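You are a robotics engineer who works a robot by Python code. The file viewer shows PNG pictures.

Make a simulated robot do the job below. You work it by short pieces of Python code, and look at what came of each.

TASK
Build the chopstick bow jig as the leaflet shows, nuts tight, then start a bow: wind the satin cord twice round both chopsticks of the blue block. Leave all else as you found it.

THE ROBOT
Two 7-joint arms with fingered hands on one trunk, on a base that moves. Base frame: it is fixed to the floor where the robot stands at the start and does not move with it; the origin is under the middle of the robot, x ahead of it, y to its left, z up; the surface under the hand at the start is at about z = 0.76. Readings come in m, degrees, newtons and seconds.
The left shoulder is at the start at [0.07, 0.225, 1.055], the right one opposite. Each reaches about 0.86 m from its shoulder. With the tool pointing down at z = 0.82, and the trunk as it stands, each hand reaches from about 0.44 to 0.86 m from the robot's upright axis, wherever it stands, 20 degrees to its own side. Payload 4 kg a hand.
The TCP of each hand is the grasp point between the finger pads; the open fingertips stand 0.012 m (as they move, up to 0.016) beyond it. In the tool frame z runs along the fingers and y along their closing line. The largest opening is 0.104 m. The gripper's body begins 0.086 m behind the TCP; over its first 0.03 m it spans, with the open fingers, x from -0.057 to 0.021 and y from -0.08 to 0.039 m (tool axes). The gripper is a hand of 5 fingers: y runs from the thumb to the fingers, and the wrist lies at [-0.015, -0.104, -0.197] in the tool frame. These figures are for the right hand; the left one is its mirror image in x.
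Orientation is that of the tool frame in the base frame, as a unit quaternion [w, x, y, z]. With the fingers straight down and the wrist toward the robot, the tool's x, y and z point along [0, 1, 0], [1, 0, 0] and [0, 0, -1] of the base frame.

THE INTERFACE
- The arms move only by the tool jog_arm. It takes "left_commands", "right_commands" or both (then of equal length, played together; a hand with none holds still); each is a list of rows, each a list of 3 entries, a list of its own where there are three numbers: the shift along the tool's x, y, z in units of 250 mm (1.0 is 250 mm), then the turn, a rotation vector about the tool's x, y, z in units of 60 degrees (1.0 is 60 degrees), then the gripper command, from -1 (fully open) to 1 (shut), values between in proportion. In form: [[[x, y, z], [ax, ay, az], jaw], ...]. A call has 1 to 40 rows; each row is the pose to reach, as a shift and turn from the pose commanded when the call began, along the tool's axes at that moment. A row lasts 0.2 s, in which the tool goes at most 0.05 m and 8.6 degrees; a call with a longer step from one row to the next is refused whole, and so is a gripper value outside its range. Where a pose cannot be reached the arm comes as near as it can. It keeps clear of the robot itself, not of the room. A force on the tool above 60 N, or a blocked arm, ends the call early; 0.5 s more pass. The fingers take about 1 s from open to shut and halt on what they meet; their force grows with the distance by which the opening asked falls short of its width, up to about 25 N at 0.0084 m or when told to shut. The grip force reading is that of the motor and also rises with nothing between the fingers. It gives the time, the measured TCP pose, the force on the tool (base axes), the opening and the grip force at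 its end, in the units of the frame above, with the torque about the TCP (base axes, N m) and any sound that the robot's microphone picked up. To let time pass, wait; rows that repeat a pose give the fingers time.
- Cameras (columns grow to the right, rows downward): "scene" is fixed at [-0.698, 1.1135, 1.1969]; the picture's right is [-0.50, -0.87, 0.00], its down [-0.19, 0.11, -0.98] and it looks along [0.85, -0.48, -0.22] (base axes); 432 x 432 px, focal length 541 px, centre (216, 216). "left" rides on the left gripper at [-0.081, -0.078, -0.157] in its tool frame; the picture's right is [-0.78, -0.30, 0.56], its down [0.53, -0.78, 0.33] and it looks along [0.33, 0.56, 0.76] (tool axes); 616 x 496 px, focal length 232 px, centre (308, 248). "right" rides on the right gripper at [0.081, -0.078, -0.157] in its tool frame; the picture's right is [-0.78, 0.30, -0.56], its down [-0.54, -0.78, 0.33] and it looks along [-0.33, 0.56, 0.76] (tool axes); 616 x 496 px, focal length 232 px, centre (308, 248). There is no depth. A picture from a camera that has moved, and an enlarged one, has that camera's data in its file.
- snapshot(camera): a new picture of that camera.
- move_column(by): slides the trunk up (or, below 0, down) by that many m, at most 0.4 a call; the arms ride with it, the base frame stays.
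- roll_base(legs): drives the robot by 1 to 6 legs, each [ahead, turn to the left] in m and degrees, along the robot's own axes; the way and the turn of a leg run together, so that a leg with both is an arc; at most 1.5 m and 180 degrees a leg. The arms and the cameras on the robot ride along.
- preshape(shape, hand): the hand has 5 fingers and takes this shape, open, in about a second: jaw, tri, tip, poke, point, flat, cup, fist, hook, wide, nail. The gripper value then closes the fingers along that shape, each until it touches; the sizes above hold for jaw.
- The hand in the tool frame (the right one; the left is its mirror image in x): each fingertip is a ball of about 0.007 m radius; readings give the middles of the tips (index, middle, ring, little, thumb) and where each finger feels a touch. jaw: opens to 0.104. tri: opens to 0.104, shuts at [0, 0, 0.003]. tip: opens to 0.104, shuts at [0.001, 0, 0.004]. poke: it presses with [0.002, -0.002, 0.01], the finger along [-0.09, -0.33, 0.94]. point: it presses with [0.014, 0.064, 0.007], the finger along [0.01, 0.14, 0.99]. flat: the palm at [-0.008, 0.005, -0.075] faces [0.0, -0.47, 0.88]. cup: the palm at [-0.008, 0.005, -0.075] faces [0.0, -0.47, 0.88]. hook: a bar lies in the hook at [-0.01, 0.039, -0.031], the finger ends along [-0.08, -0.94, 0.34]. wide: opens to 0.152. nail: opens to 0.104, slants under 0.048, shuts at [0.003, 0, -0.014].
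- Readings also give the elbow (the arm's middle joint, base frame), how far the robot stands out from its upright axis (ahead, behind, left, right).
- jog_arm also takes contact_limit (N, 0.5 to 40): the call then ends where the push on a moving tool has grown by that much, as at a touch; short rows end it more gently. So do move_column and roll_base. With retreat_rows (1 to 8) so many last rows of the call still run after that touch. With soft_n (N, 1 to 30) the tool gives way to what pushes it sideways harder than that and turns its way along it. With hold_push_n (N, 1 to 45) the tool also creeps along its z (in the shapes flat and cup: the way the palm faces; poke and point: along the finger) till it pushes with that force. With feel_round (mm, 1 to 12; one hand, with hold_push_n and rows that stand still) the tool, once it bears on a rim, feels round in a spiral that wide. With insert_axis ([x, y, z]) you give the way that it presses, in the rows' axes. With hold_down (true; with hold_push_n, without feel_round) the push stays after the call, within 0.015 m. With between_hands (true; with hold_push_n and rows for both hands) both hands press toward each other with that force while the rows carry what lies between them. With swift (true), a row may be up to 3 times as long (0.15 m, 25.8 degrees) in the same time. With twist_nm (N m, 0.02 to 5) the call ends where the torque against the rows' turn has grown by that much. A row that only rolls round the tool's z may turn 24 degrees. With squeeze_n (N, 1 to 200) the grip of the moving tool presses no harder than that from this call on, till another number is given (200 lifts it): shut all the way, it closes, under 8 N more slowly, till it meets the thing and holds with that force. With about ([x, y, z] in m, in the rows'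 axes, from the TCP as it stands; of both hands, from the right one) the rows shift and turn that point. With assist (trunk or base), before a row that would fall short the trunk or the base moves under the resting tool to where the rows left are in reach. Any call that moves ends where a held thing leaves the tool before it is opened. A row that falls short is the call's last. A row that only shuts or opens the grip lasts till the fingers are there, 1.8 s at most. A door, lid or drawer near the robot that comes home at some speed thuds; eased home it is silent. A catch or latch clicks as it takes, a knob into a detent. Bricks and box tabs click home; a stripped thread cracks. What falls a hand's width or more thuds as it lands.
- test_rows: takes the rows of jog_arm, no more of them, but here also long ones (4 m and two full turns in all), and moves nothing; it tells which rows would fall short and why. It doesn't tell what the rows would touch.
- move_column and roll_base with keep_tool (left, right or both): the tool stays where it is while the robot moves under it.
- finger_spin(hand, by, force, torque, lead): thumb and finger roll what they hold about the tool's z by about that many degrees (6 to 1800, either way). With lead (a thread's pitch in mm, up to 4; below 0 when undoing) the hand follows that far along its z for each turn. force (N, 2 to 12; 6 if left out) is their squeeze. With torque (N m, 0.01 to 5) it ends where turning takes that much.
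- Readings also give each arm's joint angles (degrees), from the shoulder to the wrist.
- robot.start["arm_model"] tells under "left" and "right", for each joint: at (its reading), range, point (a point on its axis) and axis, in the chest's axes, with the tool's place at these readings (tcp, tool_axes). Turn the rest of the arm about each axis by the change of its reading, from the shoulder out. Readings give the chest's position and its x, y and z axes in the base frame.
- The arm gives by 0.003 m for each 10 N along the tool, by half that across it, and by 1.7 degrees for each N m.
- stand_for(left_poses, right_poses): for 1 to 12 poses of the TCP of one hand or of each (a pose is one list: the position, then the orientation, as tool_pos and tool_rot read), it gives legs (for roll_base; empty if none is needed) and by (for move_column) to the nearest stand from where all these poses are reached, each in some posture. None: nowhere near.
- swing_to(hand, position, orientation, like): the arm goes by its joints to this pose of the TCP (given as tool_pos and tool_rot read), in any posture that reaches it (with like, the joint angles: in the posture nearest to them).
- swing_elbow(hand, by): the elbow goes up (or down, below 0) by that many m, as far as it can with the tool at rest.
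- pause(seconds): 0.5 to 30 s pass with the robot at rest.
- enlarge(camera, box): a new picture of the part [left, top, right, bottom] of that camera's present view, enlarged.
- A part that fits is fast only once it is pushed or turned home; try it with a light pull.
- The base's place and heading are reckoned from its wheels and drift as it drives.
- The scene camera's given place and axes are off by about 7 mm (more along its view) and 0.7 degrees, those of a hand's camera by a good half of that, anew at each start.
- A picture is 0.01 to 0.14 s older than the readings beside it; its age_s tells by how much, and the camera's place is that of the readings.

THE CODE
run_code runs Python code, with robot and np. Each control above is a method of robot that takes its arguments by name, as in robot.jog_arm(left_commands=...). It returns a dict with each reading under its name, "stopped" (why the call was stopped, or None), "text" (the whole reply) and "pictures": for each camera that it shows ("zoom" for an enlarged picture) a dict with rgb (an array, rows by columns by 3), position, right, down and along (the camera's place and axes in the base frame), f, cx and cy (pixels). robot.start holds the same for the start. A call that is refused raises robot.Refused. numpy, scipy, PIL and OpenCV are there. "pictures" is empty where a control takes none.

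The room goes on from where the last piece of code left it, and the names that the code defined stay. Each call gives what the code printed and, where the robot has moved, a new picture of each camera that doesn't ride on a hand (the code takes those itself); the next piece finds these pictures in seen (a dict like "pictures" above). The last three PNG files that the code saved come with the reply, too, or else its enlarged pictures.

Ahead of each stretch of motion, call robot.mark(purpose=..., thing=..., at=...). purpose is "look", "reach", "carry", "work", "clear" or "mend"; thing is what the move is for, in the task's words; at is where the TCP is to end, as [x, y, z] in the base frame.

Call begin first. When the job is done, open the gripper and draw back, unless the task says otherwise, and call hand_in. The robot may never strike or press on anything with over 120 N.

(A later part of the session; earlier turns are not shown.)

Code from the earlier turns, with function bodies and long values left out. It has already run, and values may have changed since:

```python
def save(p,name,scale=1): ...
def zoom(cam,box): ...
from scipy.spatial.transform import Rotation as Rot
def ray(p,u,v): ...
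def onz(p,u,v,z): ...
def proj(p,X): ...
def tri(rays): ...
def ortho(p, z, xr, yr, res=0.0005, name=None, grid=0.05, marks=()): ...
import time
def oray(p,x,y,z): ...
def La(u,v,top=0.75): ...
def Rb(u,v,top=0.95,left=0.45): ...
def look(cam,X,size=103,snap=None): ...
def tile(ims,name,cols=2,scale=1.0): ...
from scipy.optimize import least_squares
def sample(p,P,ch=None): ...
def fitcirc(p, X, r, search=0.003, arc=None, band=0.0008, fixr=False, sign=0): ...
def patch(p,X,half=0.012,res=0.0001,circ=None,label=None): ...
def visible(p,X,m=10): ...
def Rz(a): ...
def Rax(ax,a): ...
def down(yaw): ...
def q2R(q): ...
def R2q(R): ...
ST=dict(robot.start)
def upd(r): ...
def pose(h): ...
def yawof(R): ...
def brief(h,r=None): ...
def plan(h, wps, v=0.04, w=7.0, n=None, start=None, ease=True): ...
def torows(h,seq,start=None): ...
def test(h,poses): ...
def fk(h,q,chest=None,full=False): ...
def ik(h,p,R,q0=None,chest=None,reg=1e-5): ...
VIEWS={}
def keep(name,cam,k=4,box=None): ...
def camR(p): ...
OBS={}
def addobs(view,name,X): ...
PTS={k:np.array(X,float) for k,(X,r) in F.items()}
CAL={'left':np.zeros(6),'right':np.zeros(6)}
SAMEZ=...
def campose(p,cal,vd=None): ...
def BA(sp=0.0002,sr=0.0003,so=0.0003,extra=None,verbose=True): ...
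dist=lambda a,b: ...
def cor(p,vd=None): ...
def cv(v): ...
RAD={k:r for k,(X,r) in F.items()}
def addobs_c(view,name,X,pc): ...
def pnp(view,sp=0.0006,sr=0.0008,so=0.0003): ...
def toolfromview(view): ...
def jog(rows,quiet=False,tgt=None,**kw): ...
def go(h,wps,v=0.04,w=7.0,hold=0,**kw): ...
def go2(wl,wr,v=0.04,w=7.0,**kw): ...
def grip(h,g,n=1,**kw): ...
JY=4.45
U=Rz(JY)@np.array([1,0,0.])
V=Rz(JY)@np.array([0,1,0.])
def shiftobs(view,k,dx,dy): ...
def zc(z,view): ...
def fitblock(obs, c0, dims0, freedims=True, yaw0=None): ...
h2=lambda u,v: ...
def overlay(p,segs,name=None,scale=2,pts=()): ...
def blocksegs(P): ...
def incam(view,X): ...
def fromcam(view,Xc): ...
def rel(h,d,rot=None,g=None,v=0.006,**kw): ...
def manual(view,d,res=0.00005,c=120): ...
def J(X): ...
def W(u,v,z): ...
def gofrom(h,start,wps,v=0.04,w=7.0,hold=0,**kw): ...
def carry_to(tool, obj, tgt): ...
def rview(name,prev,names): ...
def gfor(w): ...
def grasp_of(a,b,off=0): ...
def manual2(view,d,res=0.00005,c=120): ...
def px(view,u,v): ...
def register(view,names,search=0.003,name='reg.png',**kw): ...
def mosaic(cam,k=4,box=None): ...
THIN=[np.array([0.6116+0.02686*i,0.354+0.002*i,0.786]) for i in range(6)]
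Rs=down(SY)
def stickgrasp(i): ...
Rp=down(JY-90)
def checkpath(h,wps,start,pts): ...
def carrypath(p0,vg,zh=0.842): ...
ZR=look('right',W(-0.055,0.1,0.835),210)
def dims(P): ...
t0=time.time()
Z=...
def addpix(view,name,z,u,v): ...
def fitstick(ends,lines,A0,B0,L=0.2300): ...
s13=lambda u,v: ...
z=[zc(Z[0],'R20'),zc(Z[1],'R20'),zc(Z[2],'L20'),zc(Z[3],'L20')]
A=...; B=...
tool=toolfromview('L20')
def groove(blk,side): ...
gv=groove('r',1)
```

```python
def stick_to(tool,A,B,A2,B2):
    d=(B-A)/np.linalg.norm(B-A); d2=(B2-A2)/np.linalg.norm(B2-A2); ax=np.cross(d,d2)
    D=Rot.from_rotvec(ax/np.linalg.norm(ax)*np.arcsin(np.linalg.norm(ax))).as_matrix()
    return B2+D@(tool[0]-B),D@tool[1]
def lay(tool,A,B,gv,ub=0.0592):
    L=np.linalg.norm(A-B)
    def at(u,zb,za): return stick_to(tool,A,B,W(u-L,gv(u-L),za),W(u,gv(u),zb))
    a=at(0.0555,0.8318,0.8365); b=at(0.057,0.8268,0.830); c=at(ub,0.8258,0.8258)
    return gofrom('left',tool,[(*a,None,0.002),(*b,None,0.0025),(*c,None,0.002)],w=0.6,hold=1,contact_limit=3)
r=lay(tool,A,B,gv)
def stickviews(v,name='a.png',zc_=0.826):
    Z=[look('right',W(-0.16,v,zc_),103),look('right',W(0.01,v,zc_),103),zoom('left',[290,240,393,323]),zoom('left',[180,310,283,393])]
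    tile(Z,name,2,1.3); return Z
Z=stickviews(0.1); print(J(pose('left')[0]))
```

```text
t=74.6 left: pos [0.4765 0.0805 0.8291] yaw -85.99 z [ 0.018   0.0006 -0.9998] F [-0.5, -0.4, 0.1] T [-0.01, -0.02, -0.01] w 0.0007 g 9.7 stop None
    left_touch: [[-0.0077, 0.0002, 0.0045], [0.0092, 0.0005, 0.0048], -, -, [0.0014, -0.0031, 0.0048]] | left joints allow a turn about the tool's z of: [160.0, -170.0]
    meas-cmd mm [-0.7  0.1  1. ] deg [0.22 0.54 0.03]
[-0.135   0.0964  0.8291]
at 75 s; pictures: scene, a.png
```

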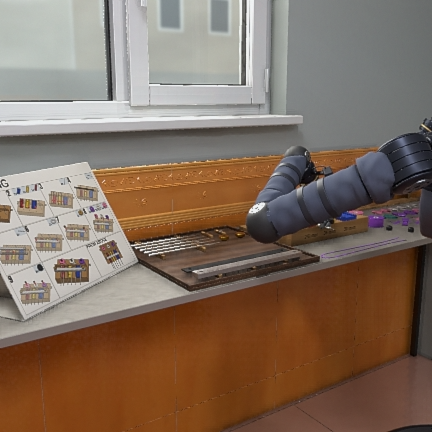

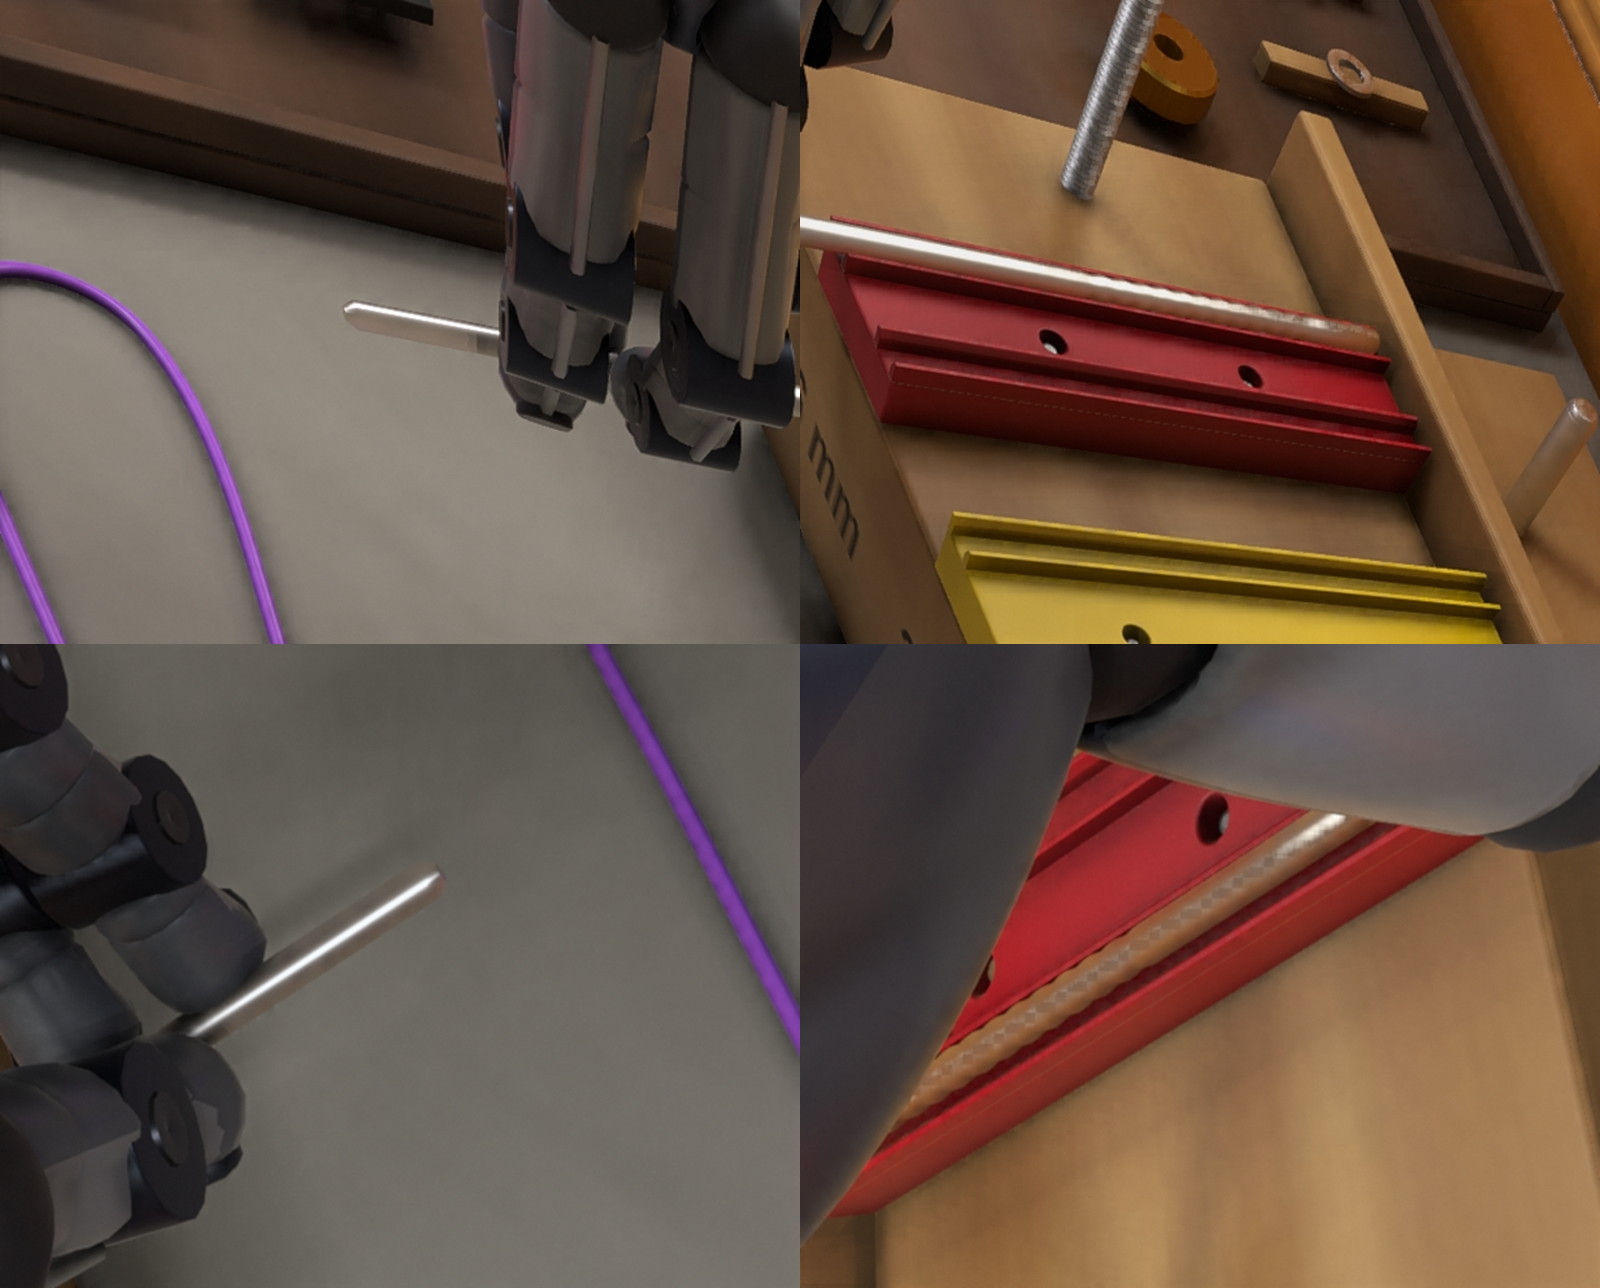

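```python
RL=['studR','spV','spP','rHn','rHf','yHn','yHf','bHn','bHf']
rview('R21','',RL)
keep('L21','left'); register('L21',['studL','spV','rHn','rHf'],name='c.png')
z=[zc(Z[0],'R21'),zc(Z[1],'R21'),zc(Z[2],'L21'),zc(Z[3],'L21')]
A,B=fitstick([(z[0],s13(343,313),'A'),(z[1],s13(580,343),'B'),(z[2],s13(444,231),'A')],[(z[1],s13(5,233)),(z[3],s13(150,422)),(z[3],s13(530,185))],W(-0.171,0.1,0.826),W(0.059,0.1,0.826))
print(J(toolfromview('L21')[0]))
```

```text
R21 vd [-0.47 -0.49  0.72  0.08 -0.13 -0.89] res {'studR': np.float64(0.4), 'spV': np.float64(0.9), 'spP': np.float64(0.5), 'rHn': np.float64(0.2), 'rHf': np.float64(0.3), 'yHn': np.float64(0.2), 'yHf': np.float64(0.2), 'bHn': np.float64(0.2), 'bHf': np.float64(0.4)}
L21 vd [-0.07 -0.45  0.1  -0.22 -0.01 -0.11] res {'studL': np.float64(0.1), 'rHn': np.float64(0.2)}
thin [-0.1708  0.0967  0.8268] thick [0.0584 0.1006 0.828 ] len 0.2292 res [-0.3  0.5  0.5  0.5  0.4  0.6  0.9  1.9 -2.5 -1.1]
[-0.1354  0.0962  0.8311]
at 75 s; pictures: reg.png, c.png
```

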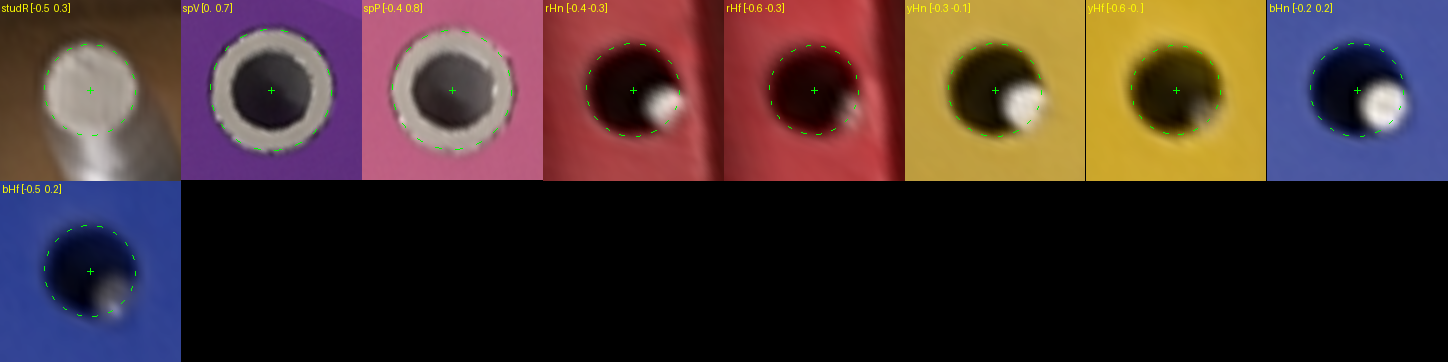

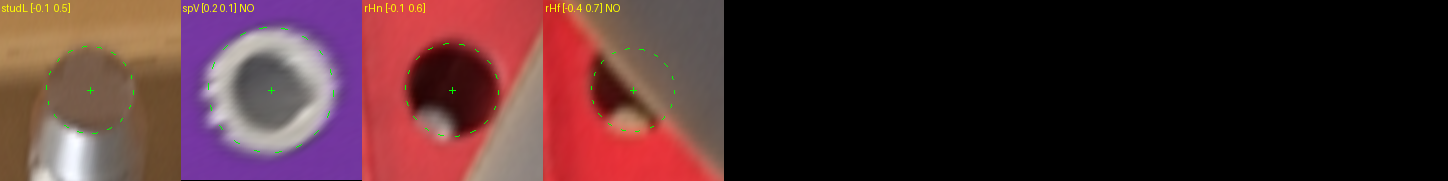

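```python
r=rel('left',U*0.0007+V*0.0008+[0,0,-0.0016],v=0.002)
def to_next_stick(i,name):
    p0,R0_=pose('left')
    robot.mark(purpose='clear',thing='chopstick',at=(p0+[0,0,0.04]).tolist())
    grip('left',gfor(0.0125),quiet=True)
    gs=stickgrasp(i); j0=J(p0); jg=J(gs)
    robot.mark(purpose='reach',thing='chopstick',at=gs.tolist())
    gofrom('left',(p0,R0_),[(p0+[0,0,0.022],None,None,0.018),(W(j0[0]+0.005,j0[1]+0.05,0.875),down(-72)),(W((j0[0]+jg[0])/2-0.02,0.30,0.875),down(-22)),([gs[0],gs[1],0.835],Rs),([gs[0],gs[1],0.806],None,None,0.02)],hold=1)
    keep(name,'left'); register(name,['nutR','nutL','washR','washL','rubR'])
    tool=toolfromview(name); print(tool[0],gs)
    a=ortho(cv(name),0.786,(gs[0]-0.05,gs[0]+0.05),(0.33,0.46),0.0002,grid=0.01,marks=[THIN[i],gs])
    tile([a,look('right',W(-0.055,j0[1],0.826),170)],'a.png',2,1.25)
    return tool
tool=to_next_stick(4,'L22')
```

```text
t=75.1 left: pos [0.4768 0.082  0.8272] yaw -85.99 z [ 0.018   0.0006 -0.9998] F [0.2, 0.4, -0.2] T [0.01, 0.02, -0.02] w 0.0007 g 9.9 stop None
    left_touch: [[-0.0085, 0.0015, 0.004], [0.0094, 0.0015, 0.0055], -, -, [0.0012, -0.0025, 0.0046]] | left joints allow a turn about the tool's z of: [160.0, -170.0]
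    meas-cmd mm [-1.   0.8  0.7] deg [0.22 0.54 0.03]
t=80.9 left: pos [0.7153 0.398  0.8071] yaw 4.13 z [-0.0014 -0.0015 -1.    ] F [0.0, -0.6, 0.7] T [-0.01, 0.02, -0.02] w 0.0142 g 0.0 stop None
    left joints allow a turn about the tool's z of: [50.0, -80.0]
    meas-cmd mm [-2.7  0.5  0.7] deg [ 0.14  0.62 -0.04]
L22 vd [ 0.34 -0.13  0.21  0.01 -0.07 -0.3 ] res {'nutR': np.float64(0.5), 'nutL': np.float64(0.5), 'washR': np.float64(0.5), 'washL': np.float64(0.4)}
[0.716  0.3985 0.8082] [0.7167 0.3984 0.7893]
at 81 s; pictures: scene, reg.png, a.png
```

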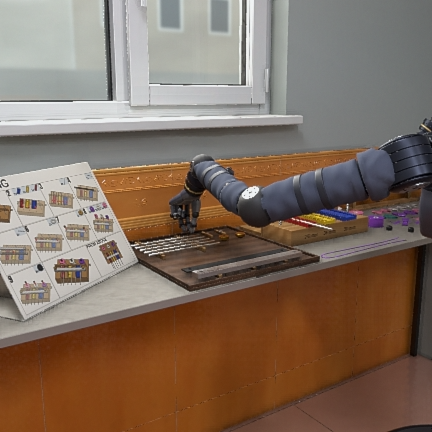

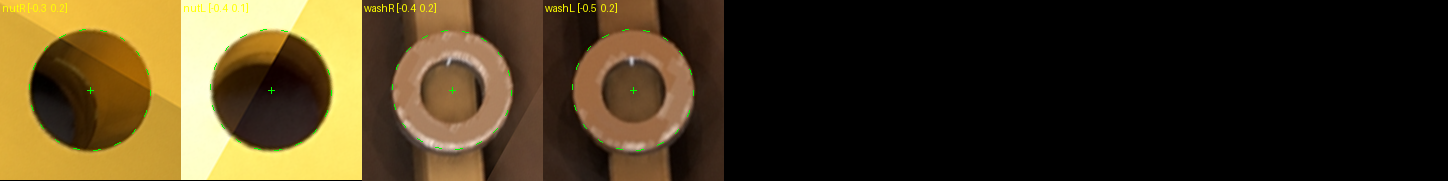

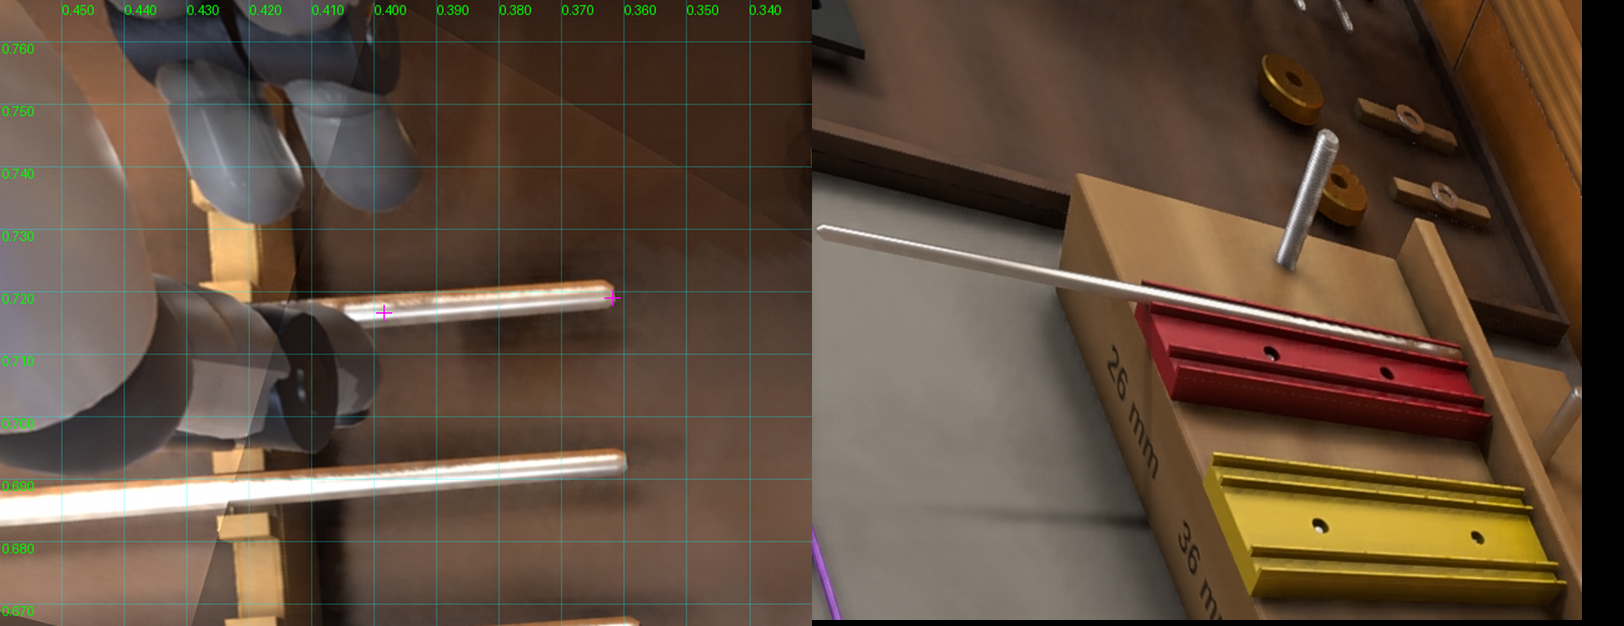

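```python
INA,INB=np.array([-0.0357,-0.0005,0.0029]),np.array([0.1936,-0.0047,0.0085])
def pick_carry(i,tool,gv,tag):
    gs=stickgrasp(i)-[0,0,0.0004]
    gofrom('left',tool,[(gs+[0,0,0.011],Rs,None,0.005),(gs,Rs,None,0.005)],contact_limit=3)
    r=grip('left',1.0,squeeze_n=10)
    if 'left_touch' not in r['text']: print('NO TOUCH'); return
    t=(gs,Rs); L=0.2294
    e=stick_to((np.zeros(3),Rp),Rp@INA,Rp@INB,W(0.054-L,gv(0.054-L),0.8395),W(0.054,gv(0.054),0.8365))
    vg=gv(0); j0=J(gs)
    robot.mark(purpose='carry',thing='chopstick',at=(e[0]+U*0.005+[0,0,-0.013]).tolist())
    wps=[(gs+[-0.001,0,0.022],None,None,0.012),(W(j0[0]*0.55+(-0.13)*0.45,j0[1]-0.06,0.885),down(-10)),(W(-0.115,vg*0.55+j0[1]*0.45-0.03,0.90),down(-52)),(e[0]+[-0.003,0.006,0.04 if vg>0.06 else 0.028],down(JY-88)),(e[0],e[1],None,0.015)]
    gofrom('left',t,wps,hold=1)
    rview('R'+tag,'',RL)
    keep('L'+tag,'left'); register('L'+tag,['studL','spV','spP','rHn','rHf','yHn','yHf','bHn','bHf'],name='c.png')
    Z=[look('right',W(-0.16,vg,0.838),103),look('right',W(0.025,vg,0.836),103),zoom('left',[290,240,393,323]),zoom('left',[180,310,283,393])]
    tile(Z,'a.png',2,1.3); return Z
gv=groove('r',-1); Z=pick_carry(4,tool,gv,'23')
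```

```text
t=82.2 left: pos [0.7177 0.3978 0.787 ] yaw 4.13 z [-0.0014 -0.0015 -1.    ] F [1.4, -0.2, -0.6] T [-0.02, 0.02, 0.01] w 0.0142 g 0.0 stop None
    left joints allow a turn about the tool's z of: [40.0, -80.0]
    meas-cmd mm [-1.2  0.5 -0.1] deg [ 0.04  0.68 -0.05]
t=83.3 left: pos [0.7177 0.3977 0.7873] yaw 4.13 z [-0.0014 -0.0015 -1.    ] F [0.6, 0.3, 1.7] T [0.02, 0.01, -0.01] w 0.0 g 5.0 stop None
    left_mean force: [-0.03, 0.03, 0.4] | left_touch: [-, [0.008, 0.0004, 0.0061], -, -, [-0.0004, 0.0004, 0.0051]] | right_mean force: [-0.07, -0.03, -0.07] | left joints allow a turn about the tool's z of: [40.0, -80.0]
    meas-cmd mm [-1.2  0.4  0.2] deg [ 0.04  0.68 -0.05]
t=87.9 left: pos [0.4746 0.0535 0.8386] yaw -85.41 z [ 0.0119  0.0025 -0.9999] F [-0.3, 0.6, 0.1] T [0.02, 0.0, 0.0] w 0.0 g 10.3 stop None
    left joints allow a turn about the tool's z of: [160.0, -170.0]
    meas-cmd mm [-0.8 -0.6 -0.6] deg [0.21 0.56 0.33]
R23 vd [-0.32 -0.66  0.66  0.2   0.05 -0.86] res {'studR': np.float64(0.4), 'spV': np.float64(0.5), 'spP': np.float64(0.4), 'rHn': np.float64(0.6), 'rHf': np.float64(0.2), 'yHn': np.float64(0.2), 'yHf': np.float64(0.7), 'bHn': np.float64(0.1), 'bHf': np.float64(0.3)}
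L23 vd [-0.34  0.36 -0.13  1.08  0.34 -0.25] res {'studL': np.float64(0.4), 'spV': np.float64(1.0), 'spP': np.float64(0.7), 'rHn': np.float64(0.3), 'rHf': np.float64(0.5)}
at 88 s; pictures: scene, reg.png, c.png, a.png
```

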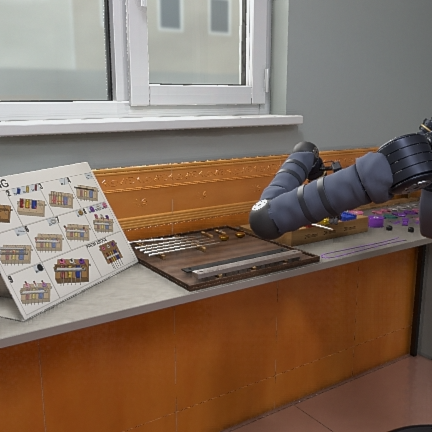

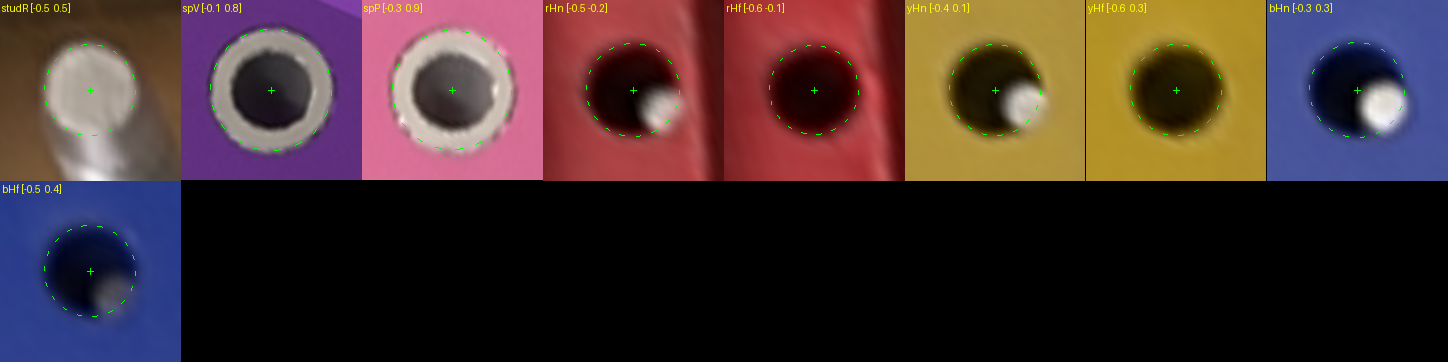

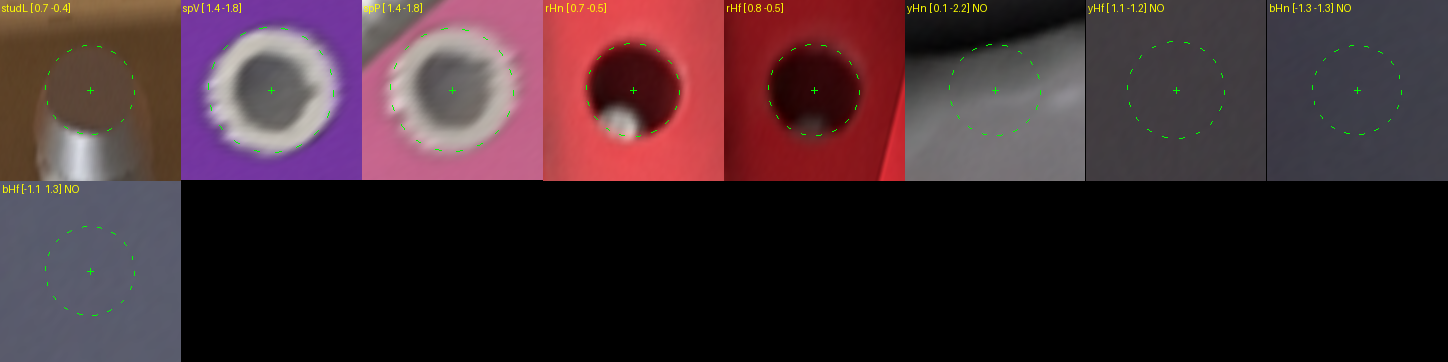

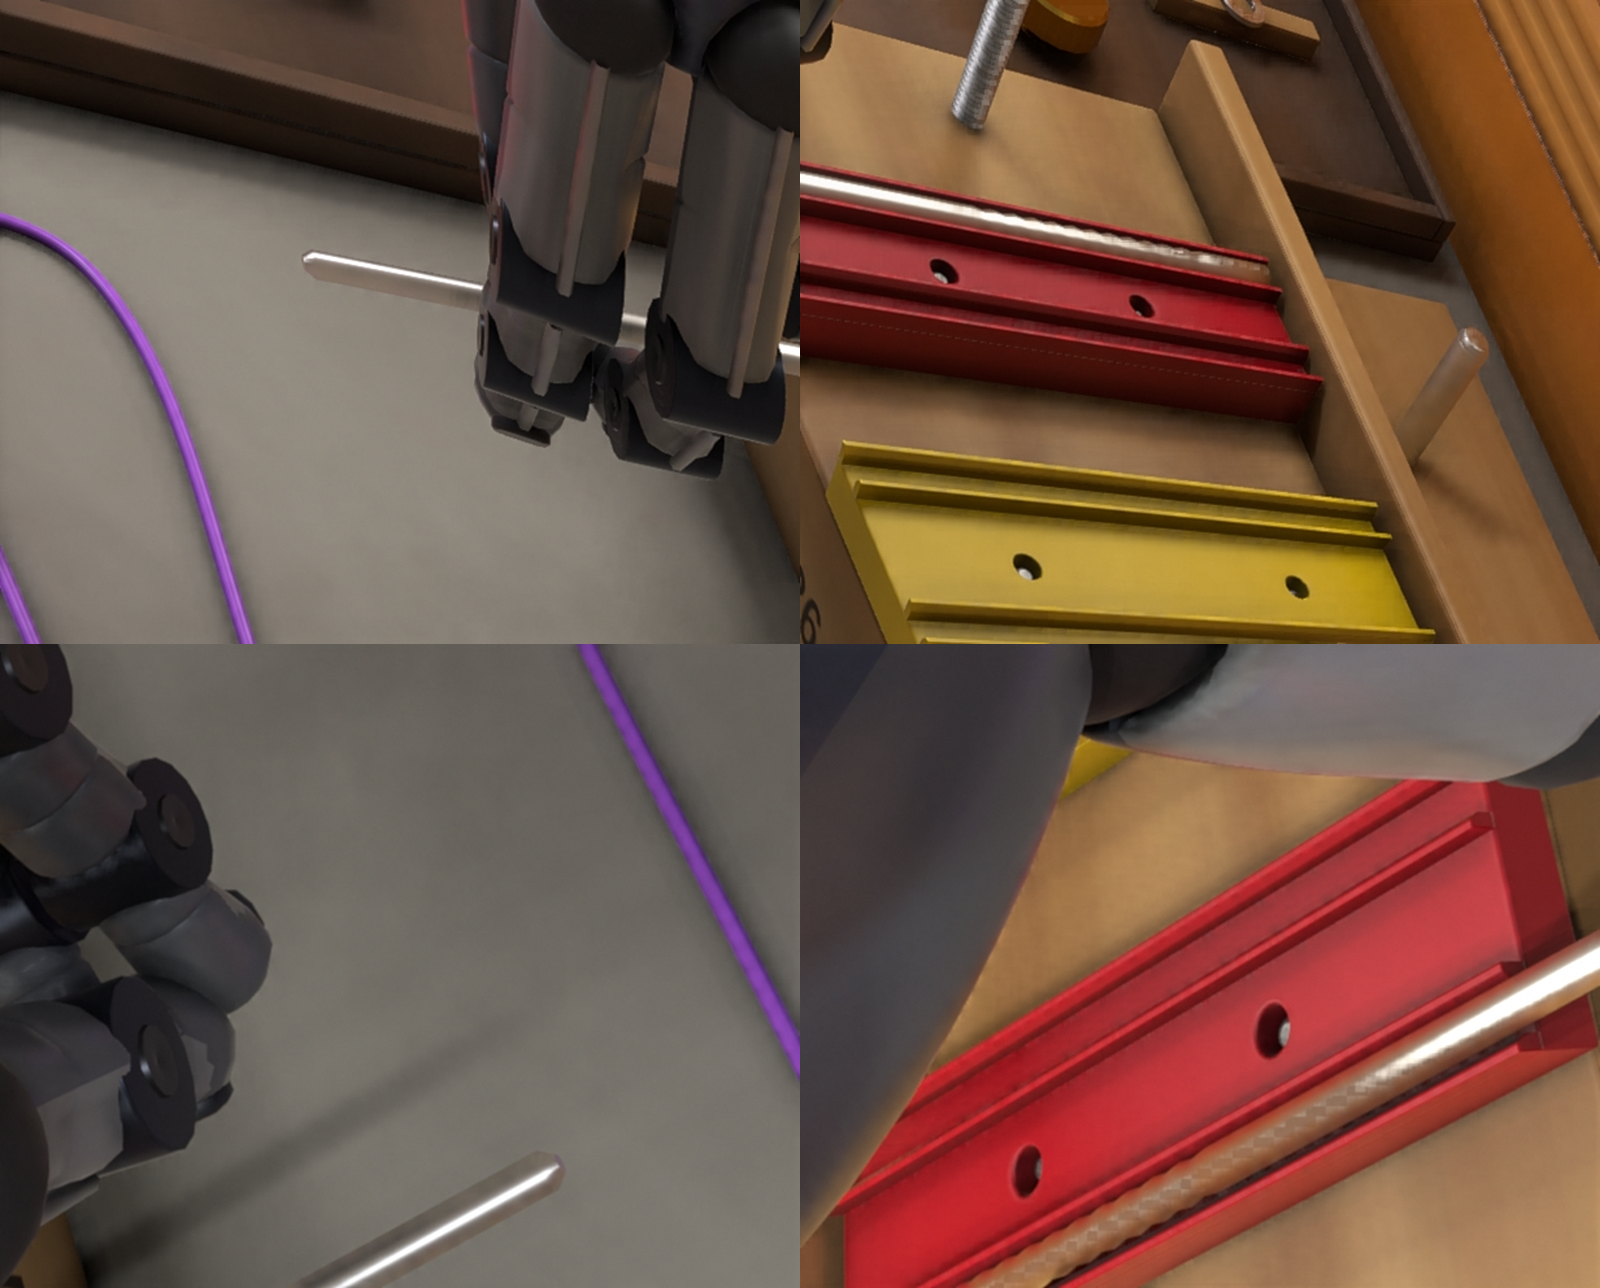

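```python
save(look('scene',[0.69,0.47,0.79],95),'b.png',2.6)
save(look('right',[0.70,0.40,0.79],103),'a.png',2)
print(ST['left_fingertips'])
```

```text
[[-0.0085, 0.0056, 0.0041], [0.01, 0.003, 0.003], [0.0254, -0.0039, -0.0645], [0.0374, -0.0055, -0.0701], [-0.0014, -0.0018, 0.0016]]
at 88 s; pictures: b.png, a.png
```

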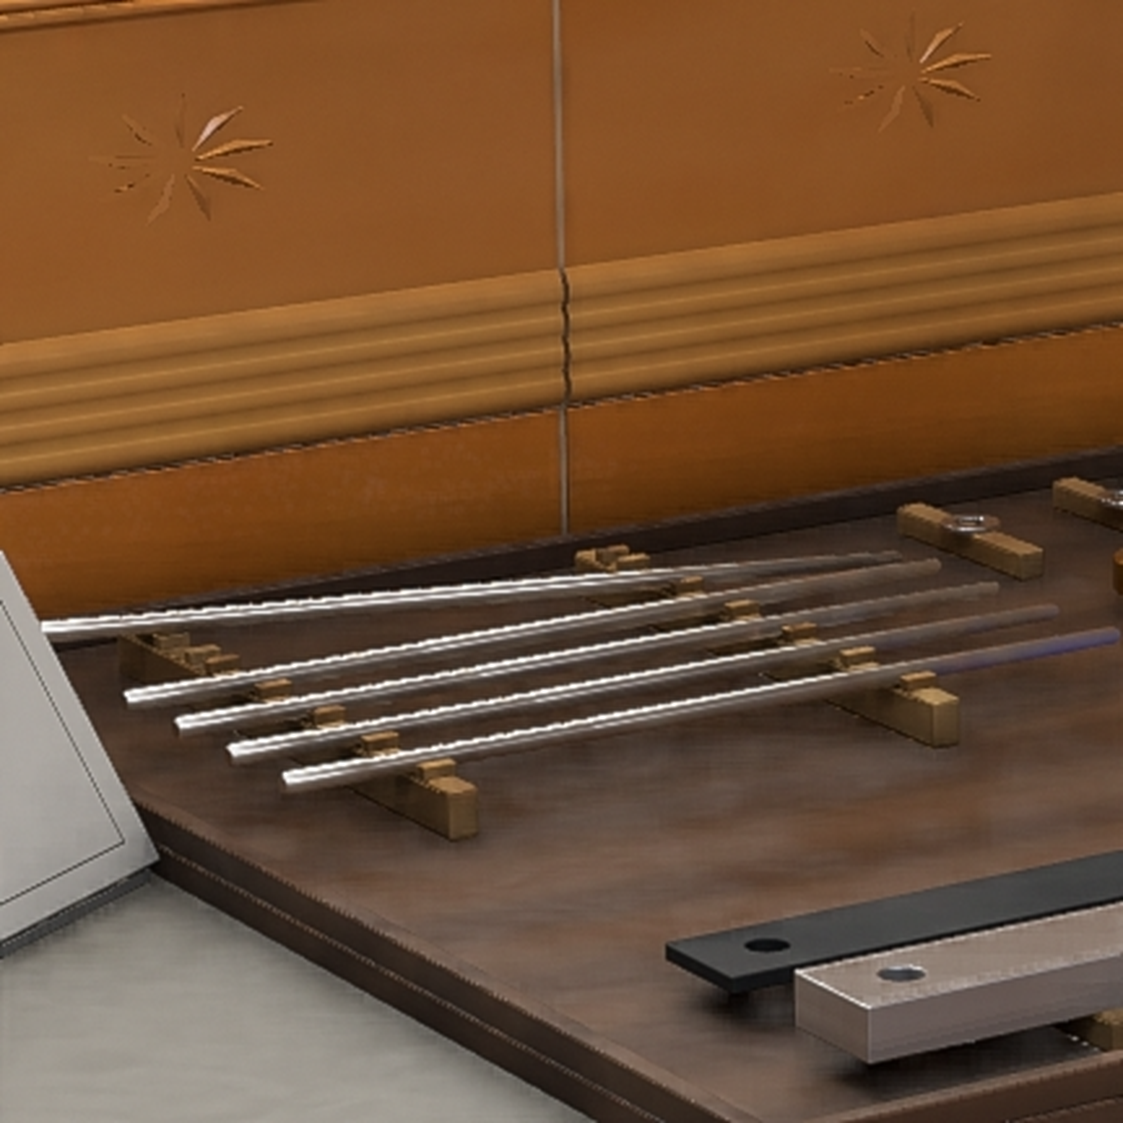

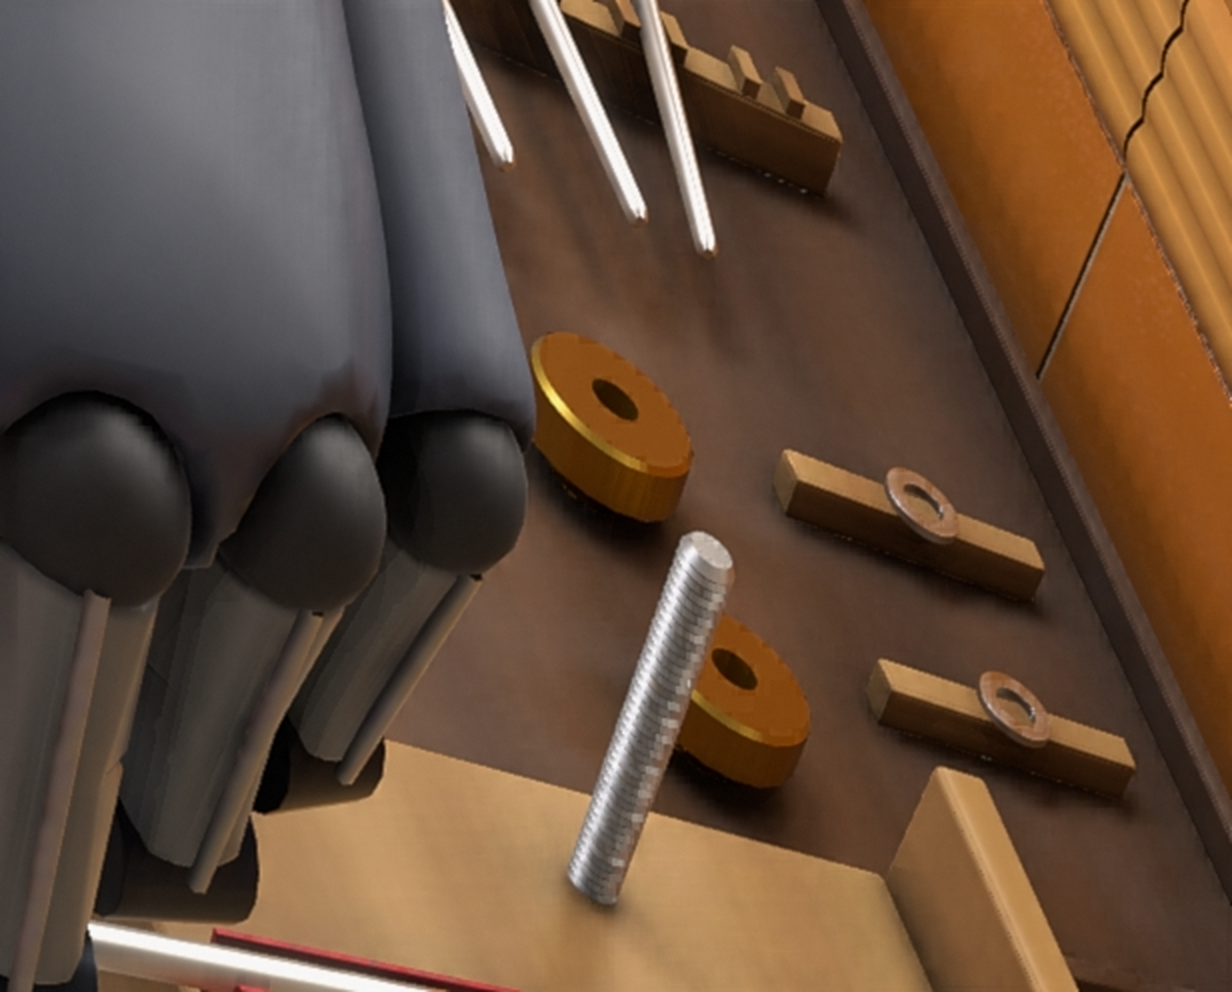

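```python
p0,R0_=pose('left'); gs=np.array([0.7173,0.4426,0.788]); Rk=down(-7.8); j0=J(p0); jg=J(gs)
robot.mark(purpose='mend',thing='chopstick',at=gs.tolist())
r=gofrom('left',(p0,R0_),[(W(j0[0]+0.005,j0[1]+0.05,0.875),down(-72),gfor(0.0125)),(W((j0[0]+jg[0])/2-0.02,0.32,0.875),down(-28)),([gs[0],gs[1],0.838],Rk),([gs[0],gs[1],0.809],None,None,0.02)],hold=1)
keep('L24','left'); register('L24',['nutR','nutL','washR','washL','rubR'])
tool=toolfromview('L24'); print(tool[0])
ortho(cv('L24'),0.786,(0.66,0.78),(0.34,0.60),0.0002,'a.png',grid=0.01)
ZS=look('scene',[0.72,0.47,0.79],85); save(ZS,'b.png',2.6)
```

```text
t=92.0 left: pos [0.7183 0.4426 0.8111] yaw -8.19 z [ 0.0011 -0.0043 -1.    ] F [0.0, 1.1, -0.4] T [-0.02, 0.0, 0.0] w 0.0133 g 0.1 stop None
    left joints allow a turn about the tool's z of: [20.0, -90.0]
    meas-cmd mm [-2.3  0.9  0.5] deg [-0.04  0.5  -0.06]
L24 vd [ 0.03 -0.68  0.72 -0.2  -0.2  -0.14] res {'nutL': np.float64(0.3), 'washR': np.float64(0.2), 'washL': np.float64(0.5)}
[0.7188 0.4411 0.8132]
at 92 s; pictures: scene, reg.png, a.png, b.png
```

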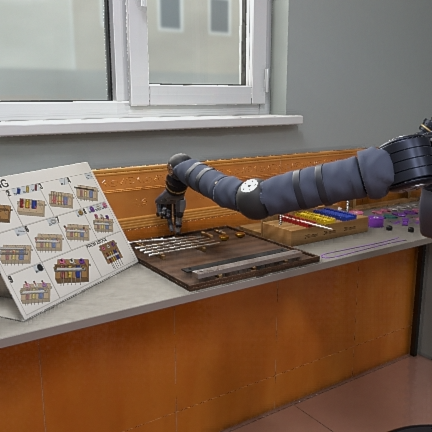

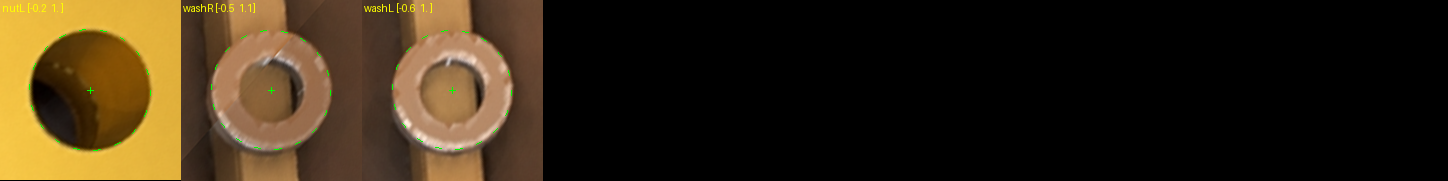

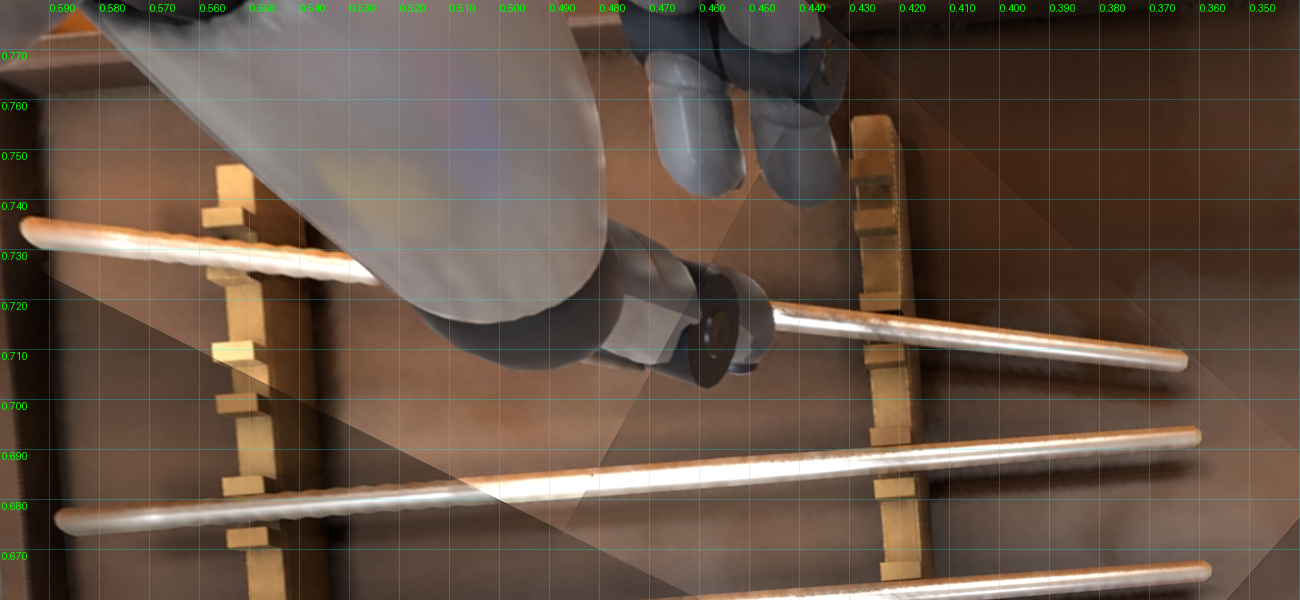

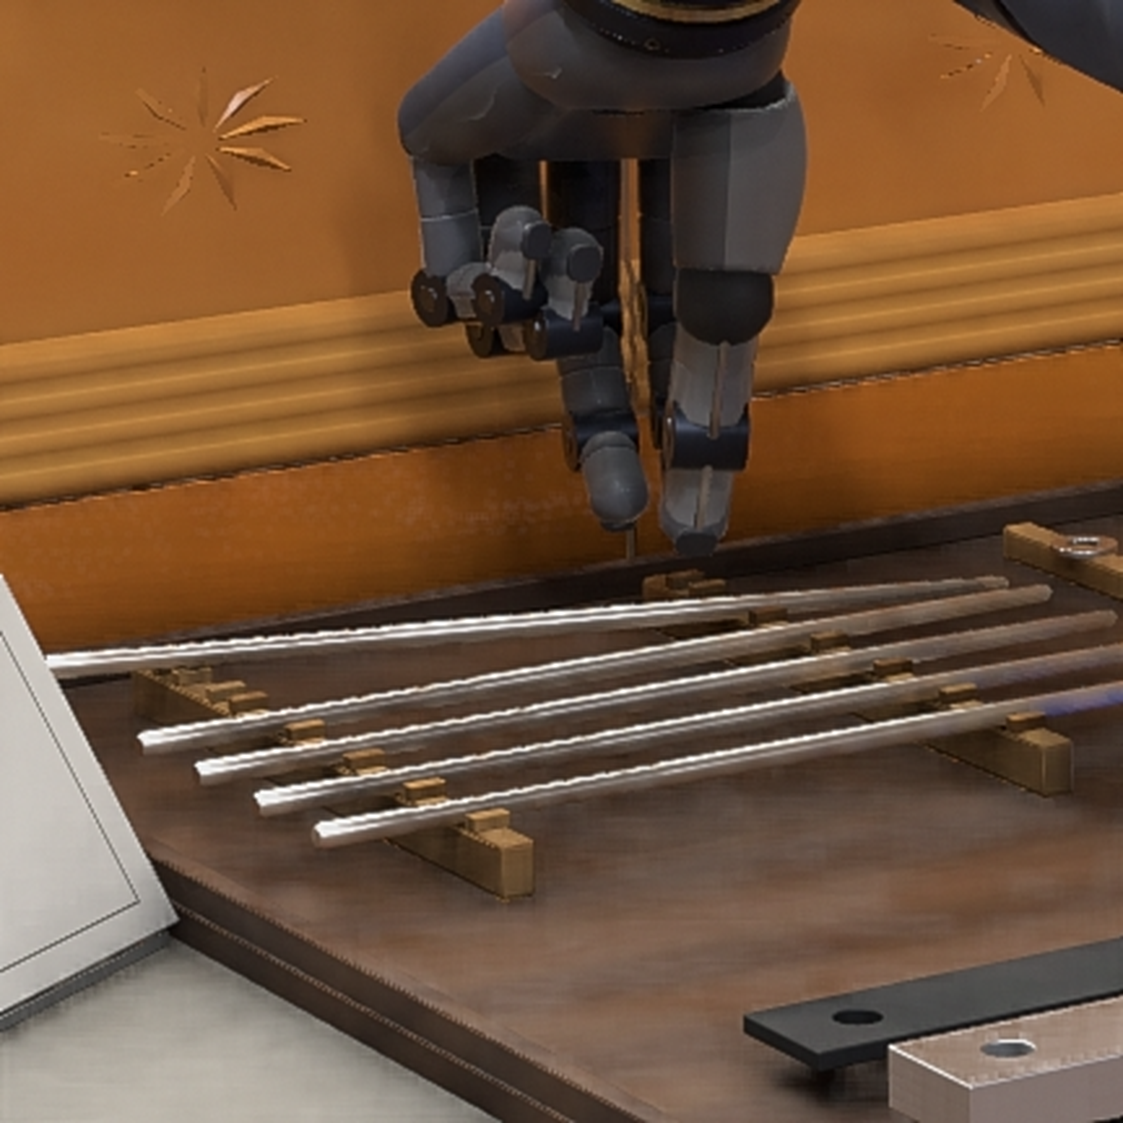

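```python
Rk=down(-6.0); A5=np.array([0.7078,0.3626,0.7848]); gs=A5+Rk[:,0]*0.084+Rk[:,1]*0.0008; gs[2]=0.7882; print(gs)
r=gofrom('left',tool,[(gs+[0,0,0.011],Rk,None,0.006),(gs,Rk,None,0.005)],contact_limit=3)
r=grip('left',1.0,squeeze_n=6)
print(ST['left_fingertips'], ST.get('left_touch'))
save(zoom('left',[240,220,360,317]),'a.png',1.5)
```

```text
[0.7174 0.4461 0.7882]
t=93.7 left: pos [0.7167 0.4469 0.7861] yaw -6.00 z [-0.0016 -0.0042 -1.    ] F [-0.2, -0.1, 0.5] T [0.02, 0.01, 0.02] w 0.0133 g 0.0 stop None
    left joints allow a turn about the tool's z of: [20.0, -90.0]
    meas-cmd mm [-2.7  0.3  0.5] deg [-0.14  0.63  0.02]
t=94.8 left: pos [0.7167 0.4468 0.786 ] yaw -6.00 z [-0.0016 -0.0042 -1.    ] F [0.0, -0.6, 0.0] T [0.01, 0.01, -0.01] w 0.0021 g 6.2 stop None
    left_mean force: [0.29, 0.07, -0.07] | left_touch: [[-0.0086, 0.0026, 0.0037], [0.0087, 0.0019, 0.0028], -, -, [-0.001, -0.0031, 0.0025]] | right_mean force: [-0.18, -0.06, 0.06] | left joints allow a turn about the tool's z of: [20.0, -90.0]
    meas-cmd mm [-2.7  0.2  0.4] deg [-0.14  0.63  0.02]
[[-0.0086, 0.0084, 0.0038], [0.0091, 0.0082, 0.0048], [0.0255, -0.0066, -0.0579], [0.0359, -0.0083, -0.0646], [-0.0003, -0.0092, 0.0034]] [[-0.0086, 0.0026, 0.0037], [0.0087, 0.0019, 0.0028], None, None, [-0.001, -0.0031, 0.0025]]
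at 95 s; pictures: scene, a.png
```

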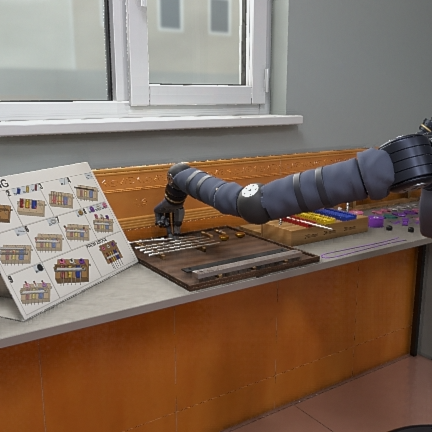

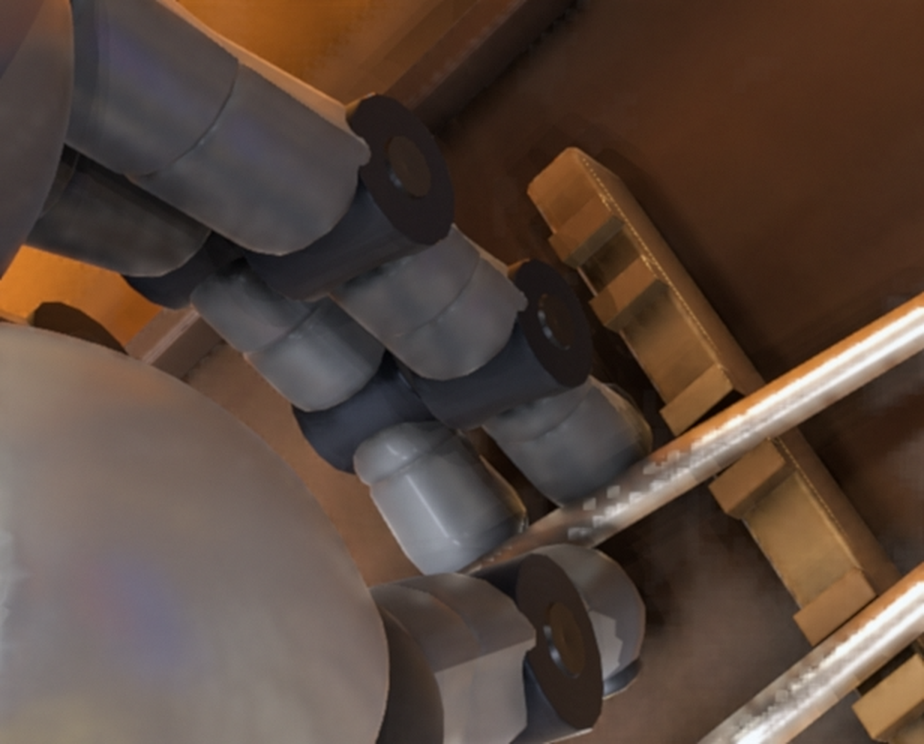

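```python
def held_ok(r): 
    t=r.get('left_touch'); return t is not None and t[0] is not None and t[1] is not None and t[4] is not None
def carry_stick(t,inA,inB,gv,tag,**kw):
    gs=t[0]; L=np.linalg.norm(inB-inA)
    e=stick_to((np.zeros(3),Rp),Rp@inA,Rp@inB,W(0.054-L,gv(0.054-L),0.8405),W(0.054,gv(0.054),0.8375))
    vg=gv(0); j0=J(gs); ue=J(e[0])[0]
    robot.mark(purpose='carry',thing='chopstick',at=(e[0]+U*0.005+[0,0,-0.013]).tolist())
    y0=yawof(t[1])
    wps=[(gs+[-0.001,0,0.022],None,None,0.012),(W(j0[0]*0.55+ue*0.45,j0[1]-0.06,0.885),down(y0-14)),(W(ue+0.02,vg*0.55+j0[1]*0.45-0.03,0.90),down(-55)),(e[0]+[-0.003,0.006,0.04 if vg>0.06 else 0.028],down(JY-88)),(e[0],e[1],None,0.015)]
    r=gofrom('left',t,wps,hold=1,**kw)
    rview('R'+tag,'',RL)
    keep('L'+tag,'left'); register('L'+tag,['studL','spV','spP','rHn','rHf','yHn','yHf','bHn','bHf'],name=None)
    tl=toolfromview('L'+tag); A=tl[0]+tl[1]@inA; B=tl[0]+tl[1]@inB
    Z=[look('right',A+U*0.015,103),look('right',B-U*0.03,103),look('left',A+U*0.012,103),look('left',A*0.2+B*0.8+U*0.0,103)]
    tile(Z,'a.png',2,1.3); return Z
Z=carry_stick((gs,Rk),np.array([-0.084,-0.0003,0.0038]),np.array([0.1455,-0.002,0.001]),gv,'25',squeeze_n=8)
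```

```text
t=99.1 left: pos [0.5216 0.0614 0.8389] yaw -85.07 z [-0.02   -0.0009 -0.9998] F [0.5, 0.3, -0.9] T [0.02, -0.01, -0.01] w 0.0002 g 8.0 stop None
    left_touch: [[-0.0085, 0.0026, 0.0038], [0.0091, 0.0023, 0.0029], -, -, [-0.0002, -0.0036, 0.0028]] | left joints allow a turn about the tool's z of: [140.0, -190.0]
    meas-cmd mm [-1.6  1.1  0.6] deg [0.18 0.24 0.05]
R25 vd [-0.44 -0.41  0.69 -0.03 -0.13 -0.85] res {'studR': np.float64(0.4), 'spV': np.float64(0.7), 'spP': np.float64(0.7), 'yHn': np.float64(0.1), 'yHf': np.float64(0.4), 'bHn': np.float64(0.1), 'bHf': np.float64(0.5)}
L25 vd [-0.53 -0.28  0.27 -0.57 -0.02  0.43] res {'studL': np.float64(0.5), 'spP': np.float64(0.5), 'rHn': np.float64(1.7), 'rHf': np.float64(0.3), 'yHn': np.float64(3.2), 'bHn': np.float64(1.2)}
at 99 s; pictures: scene, reg.png, a.png
```

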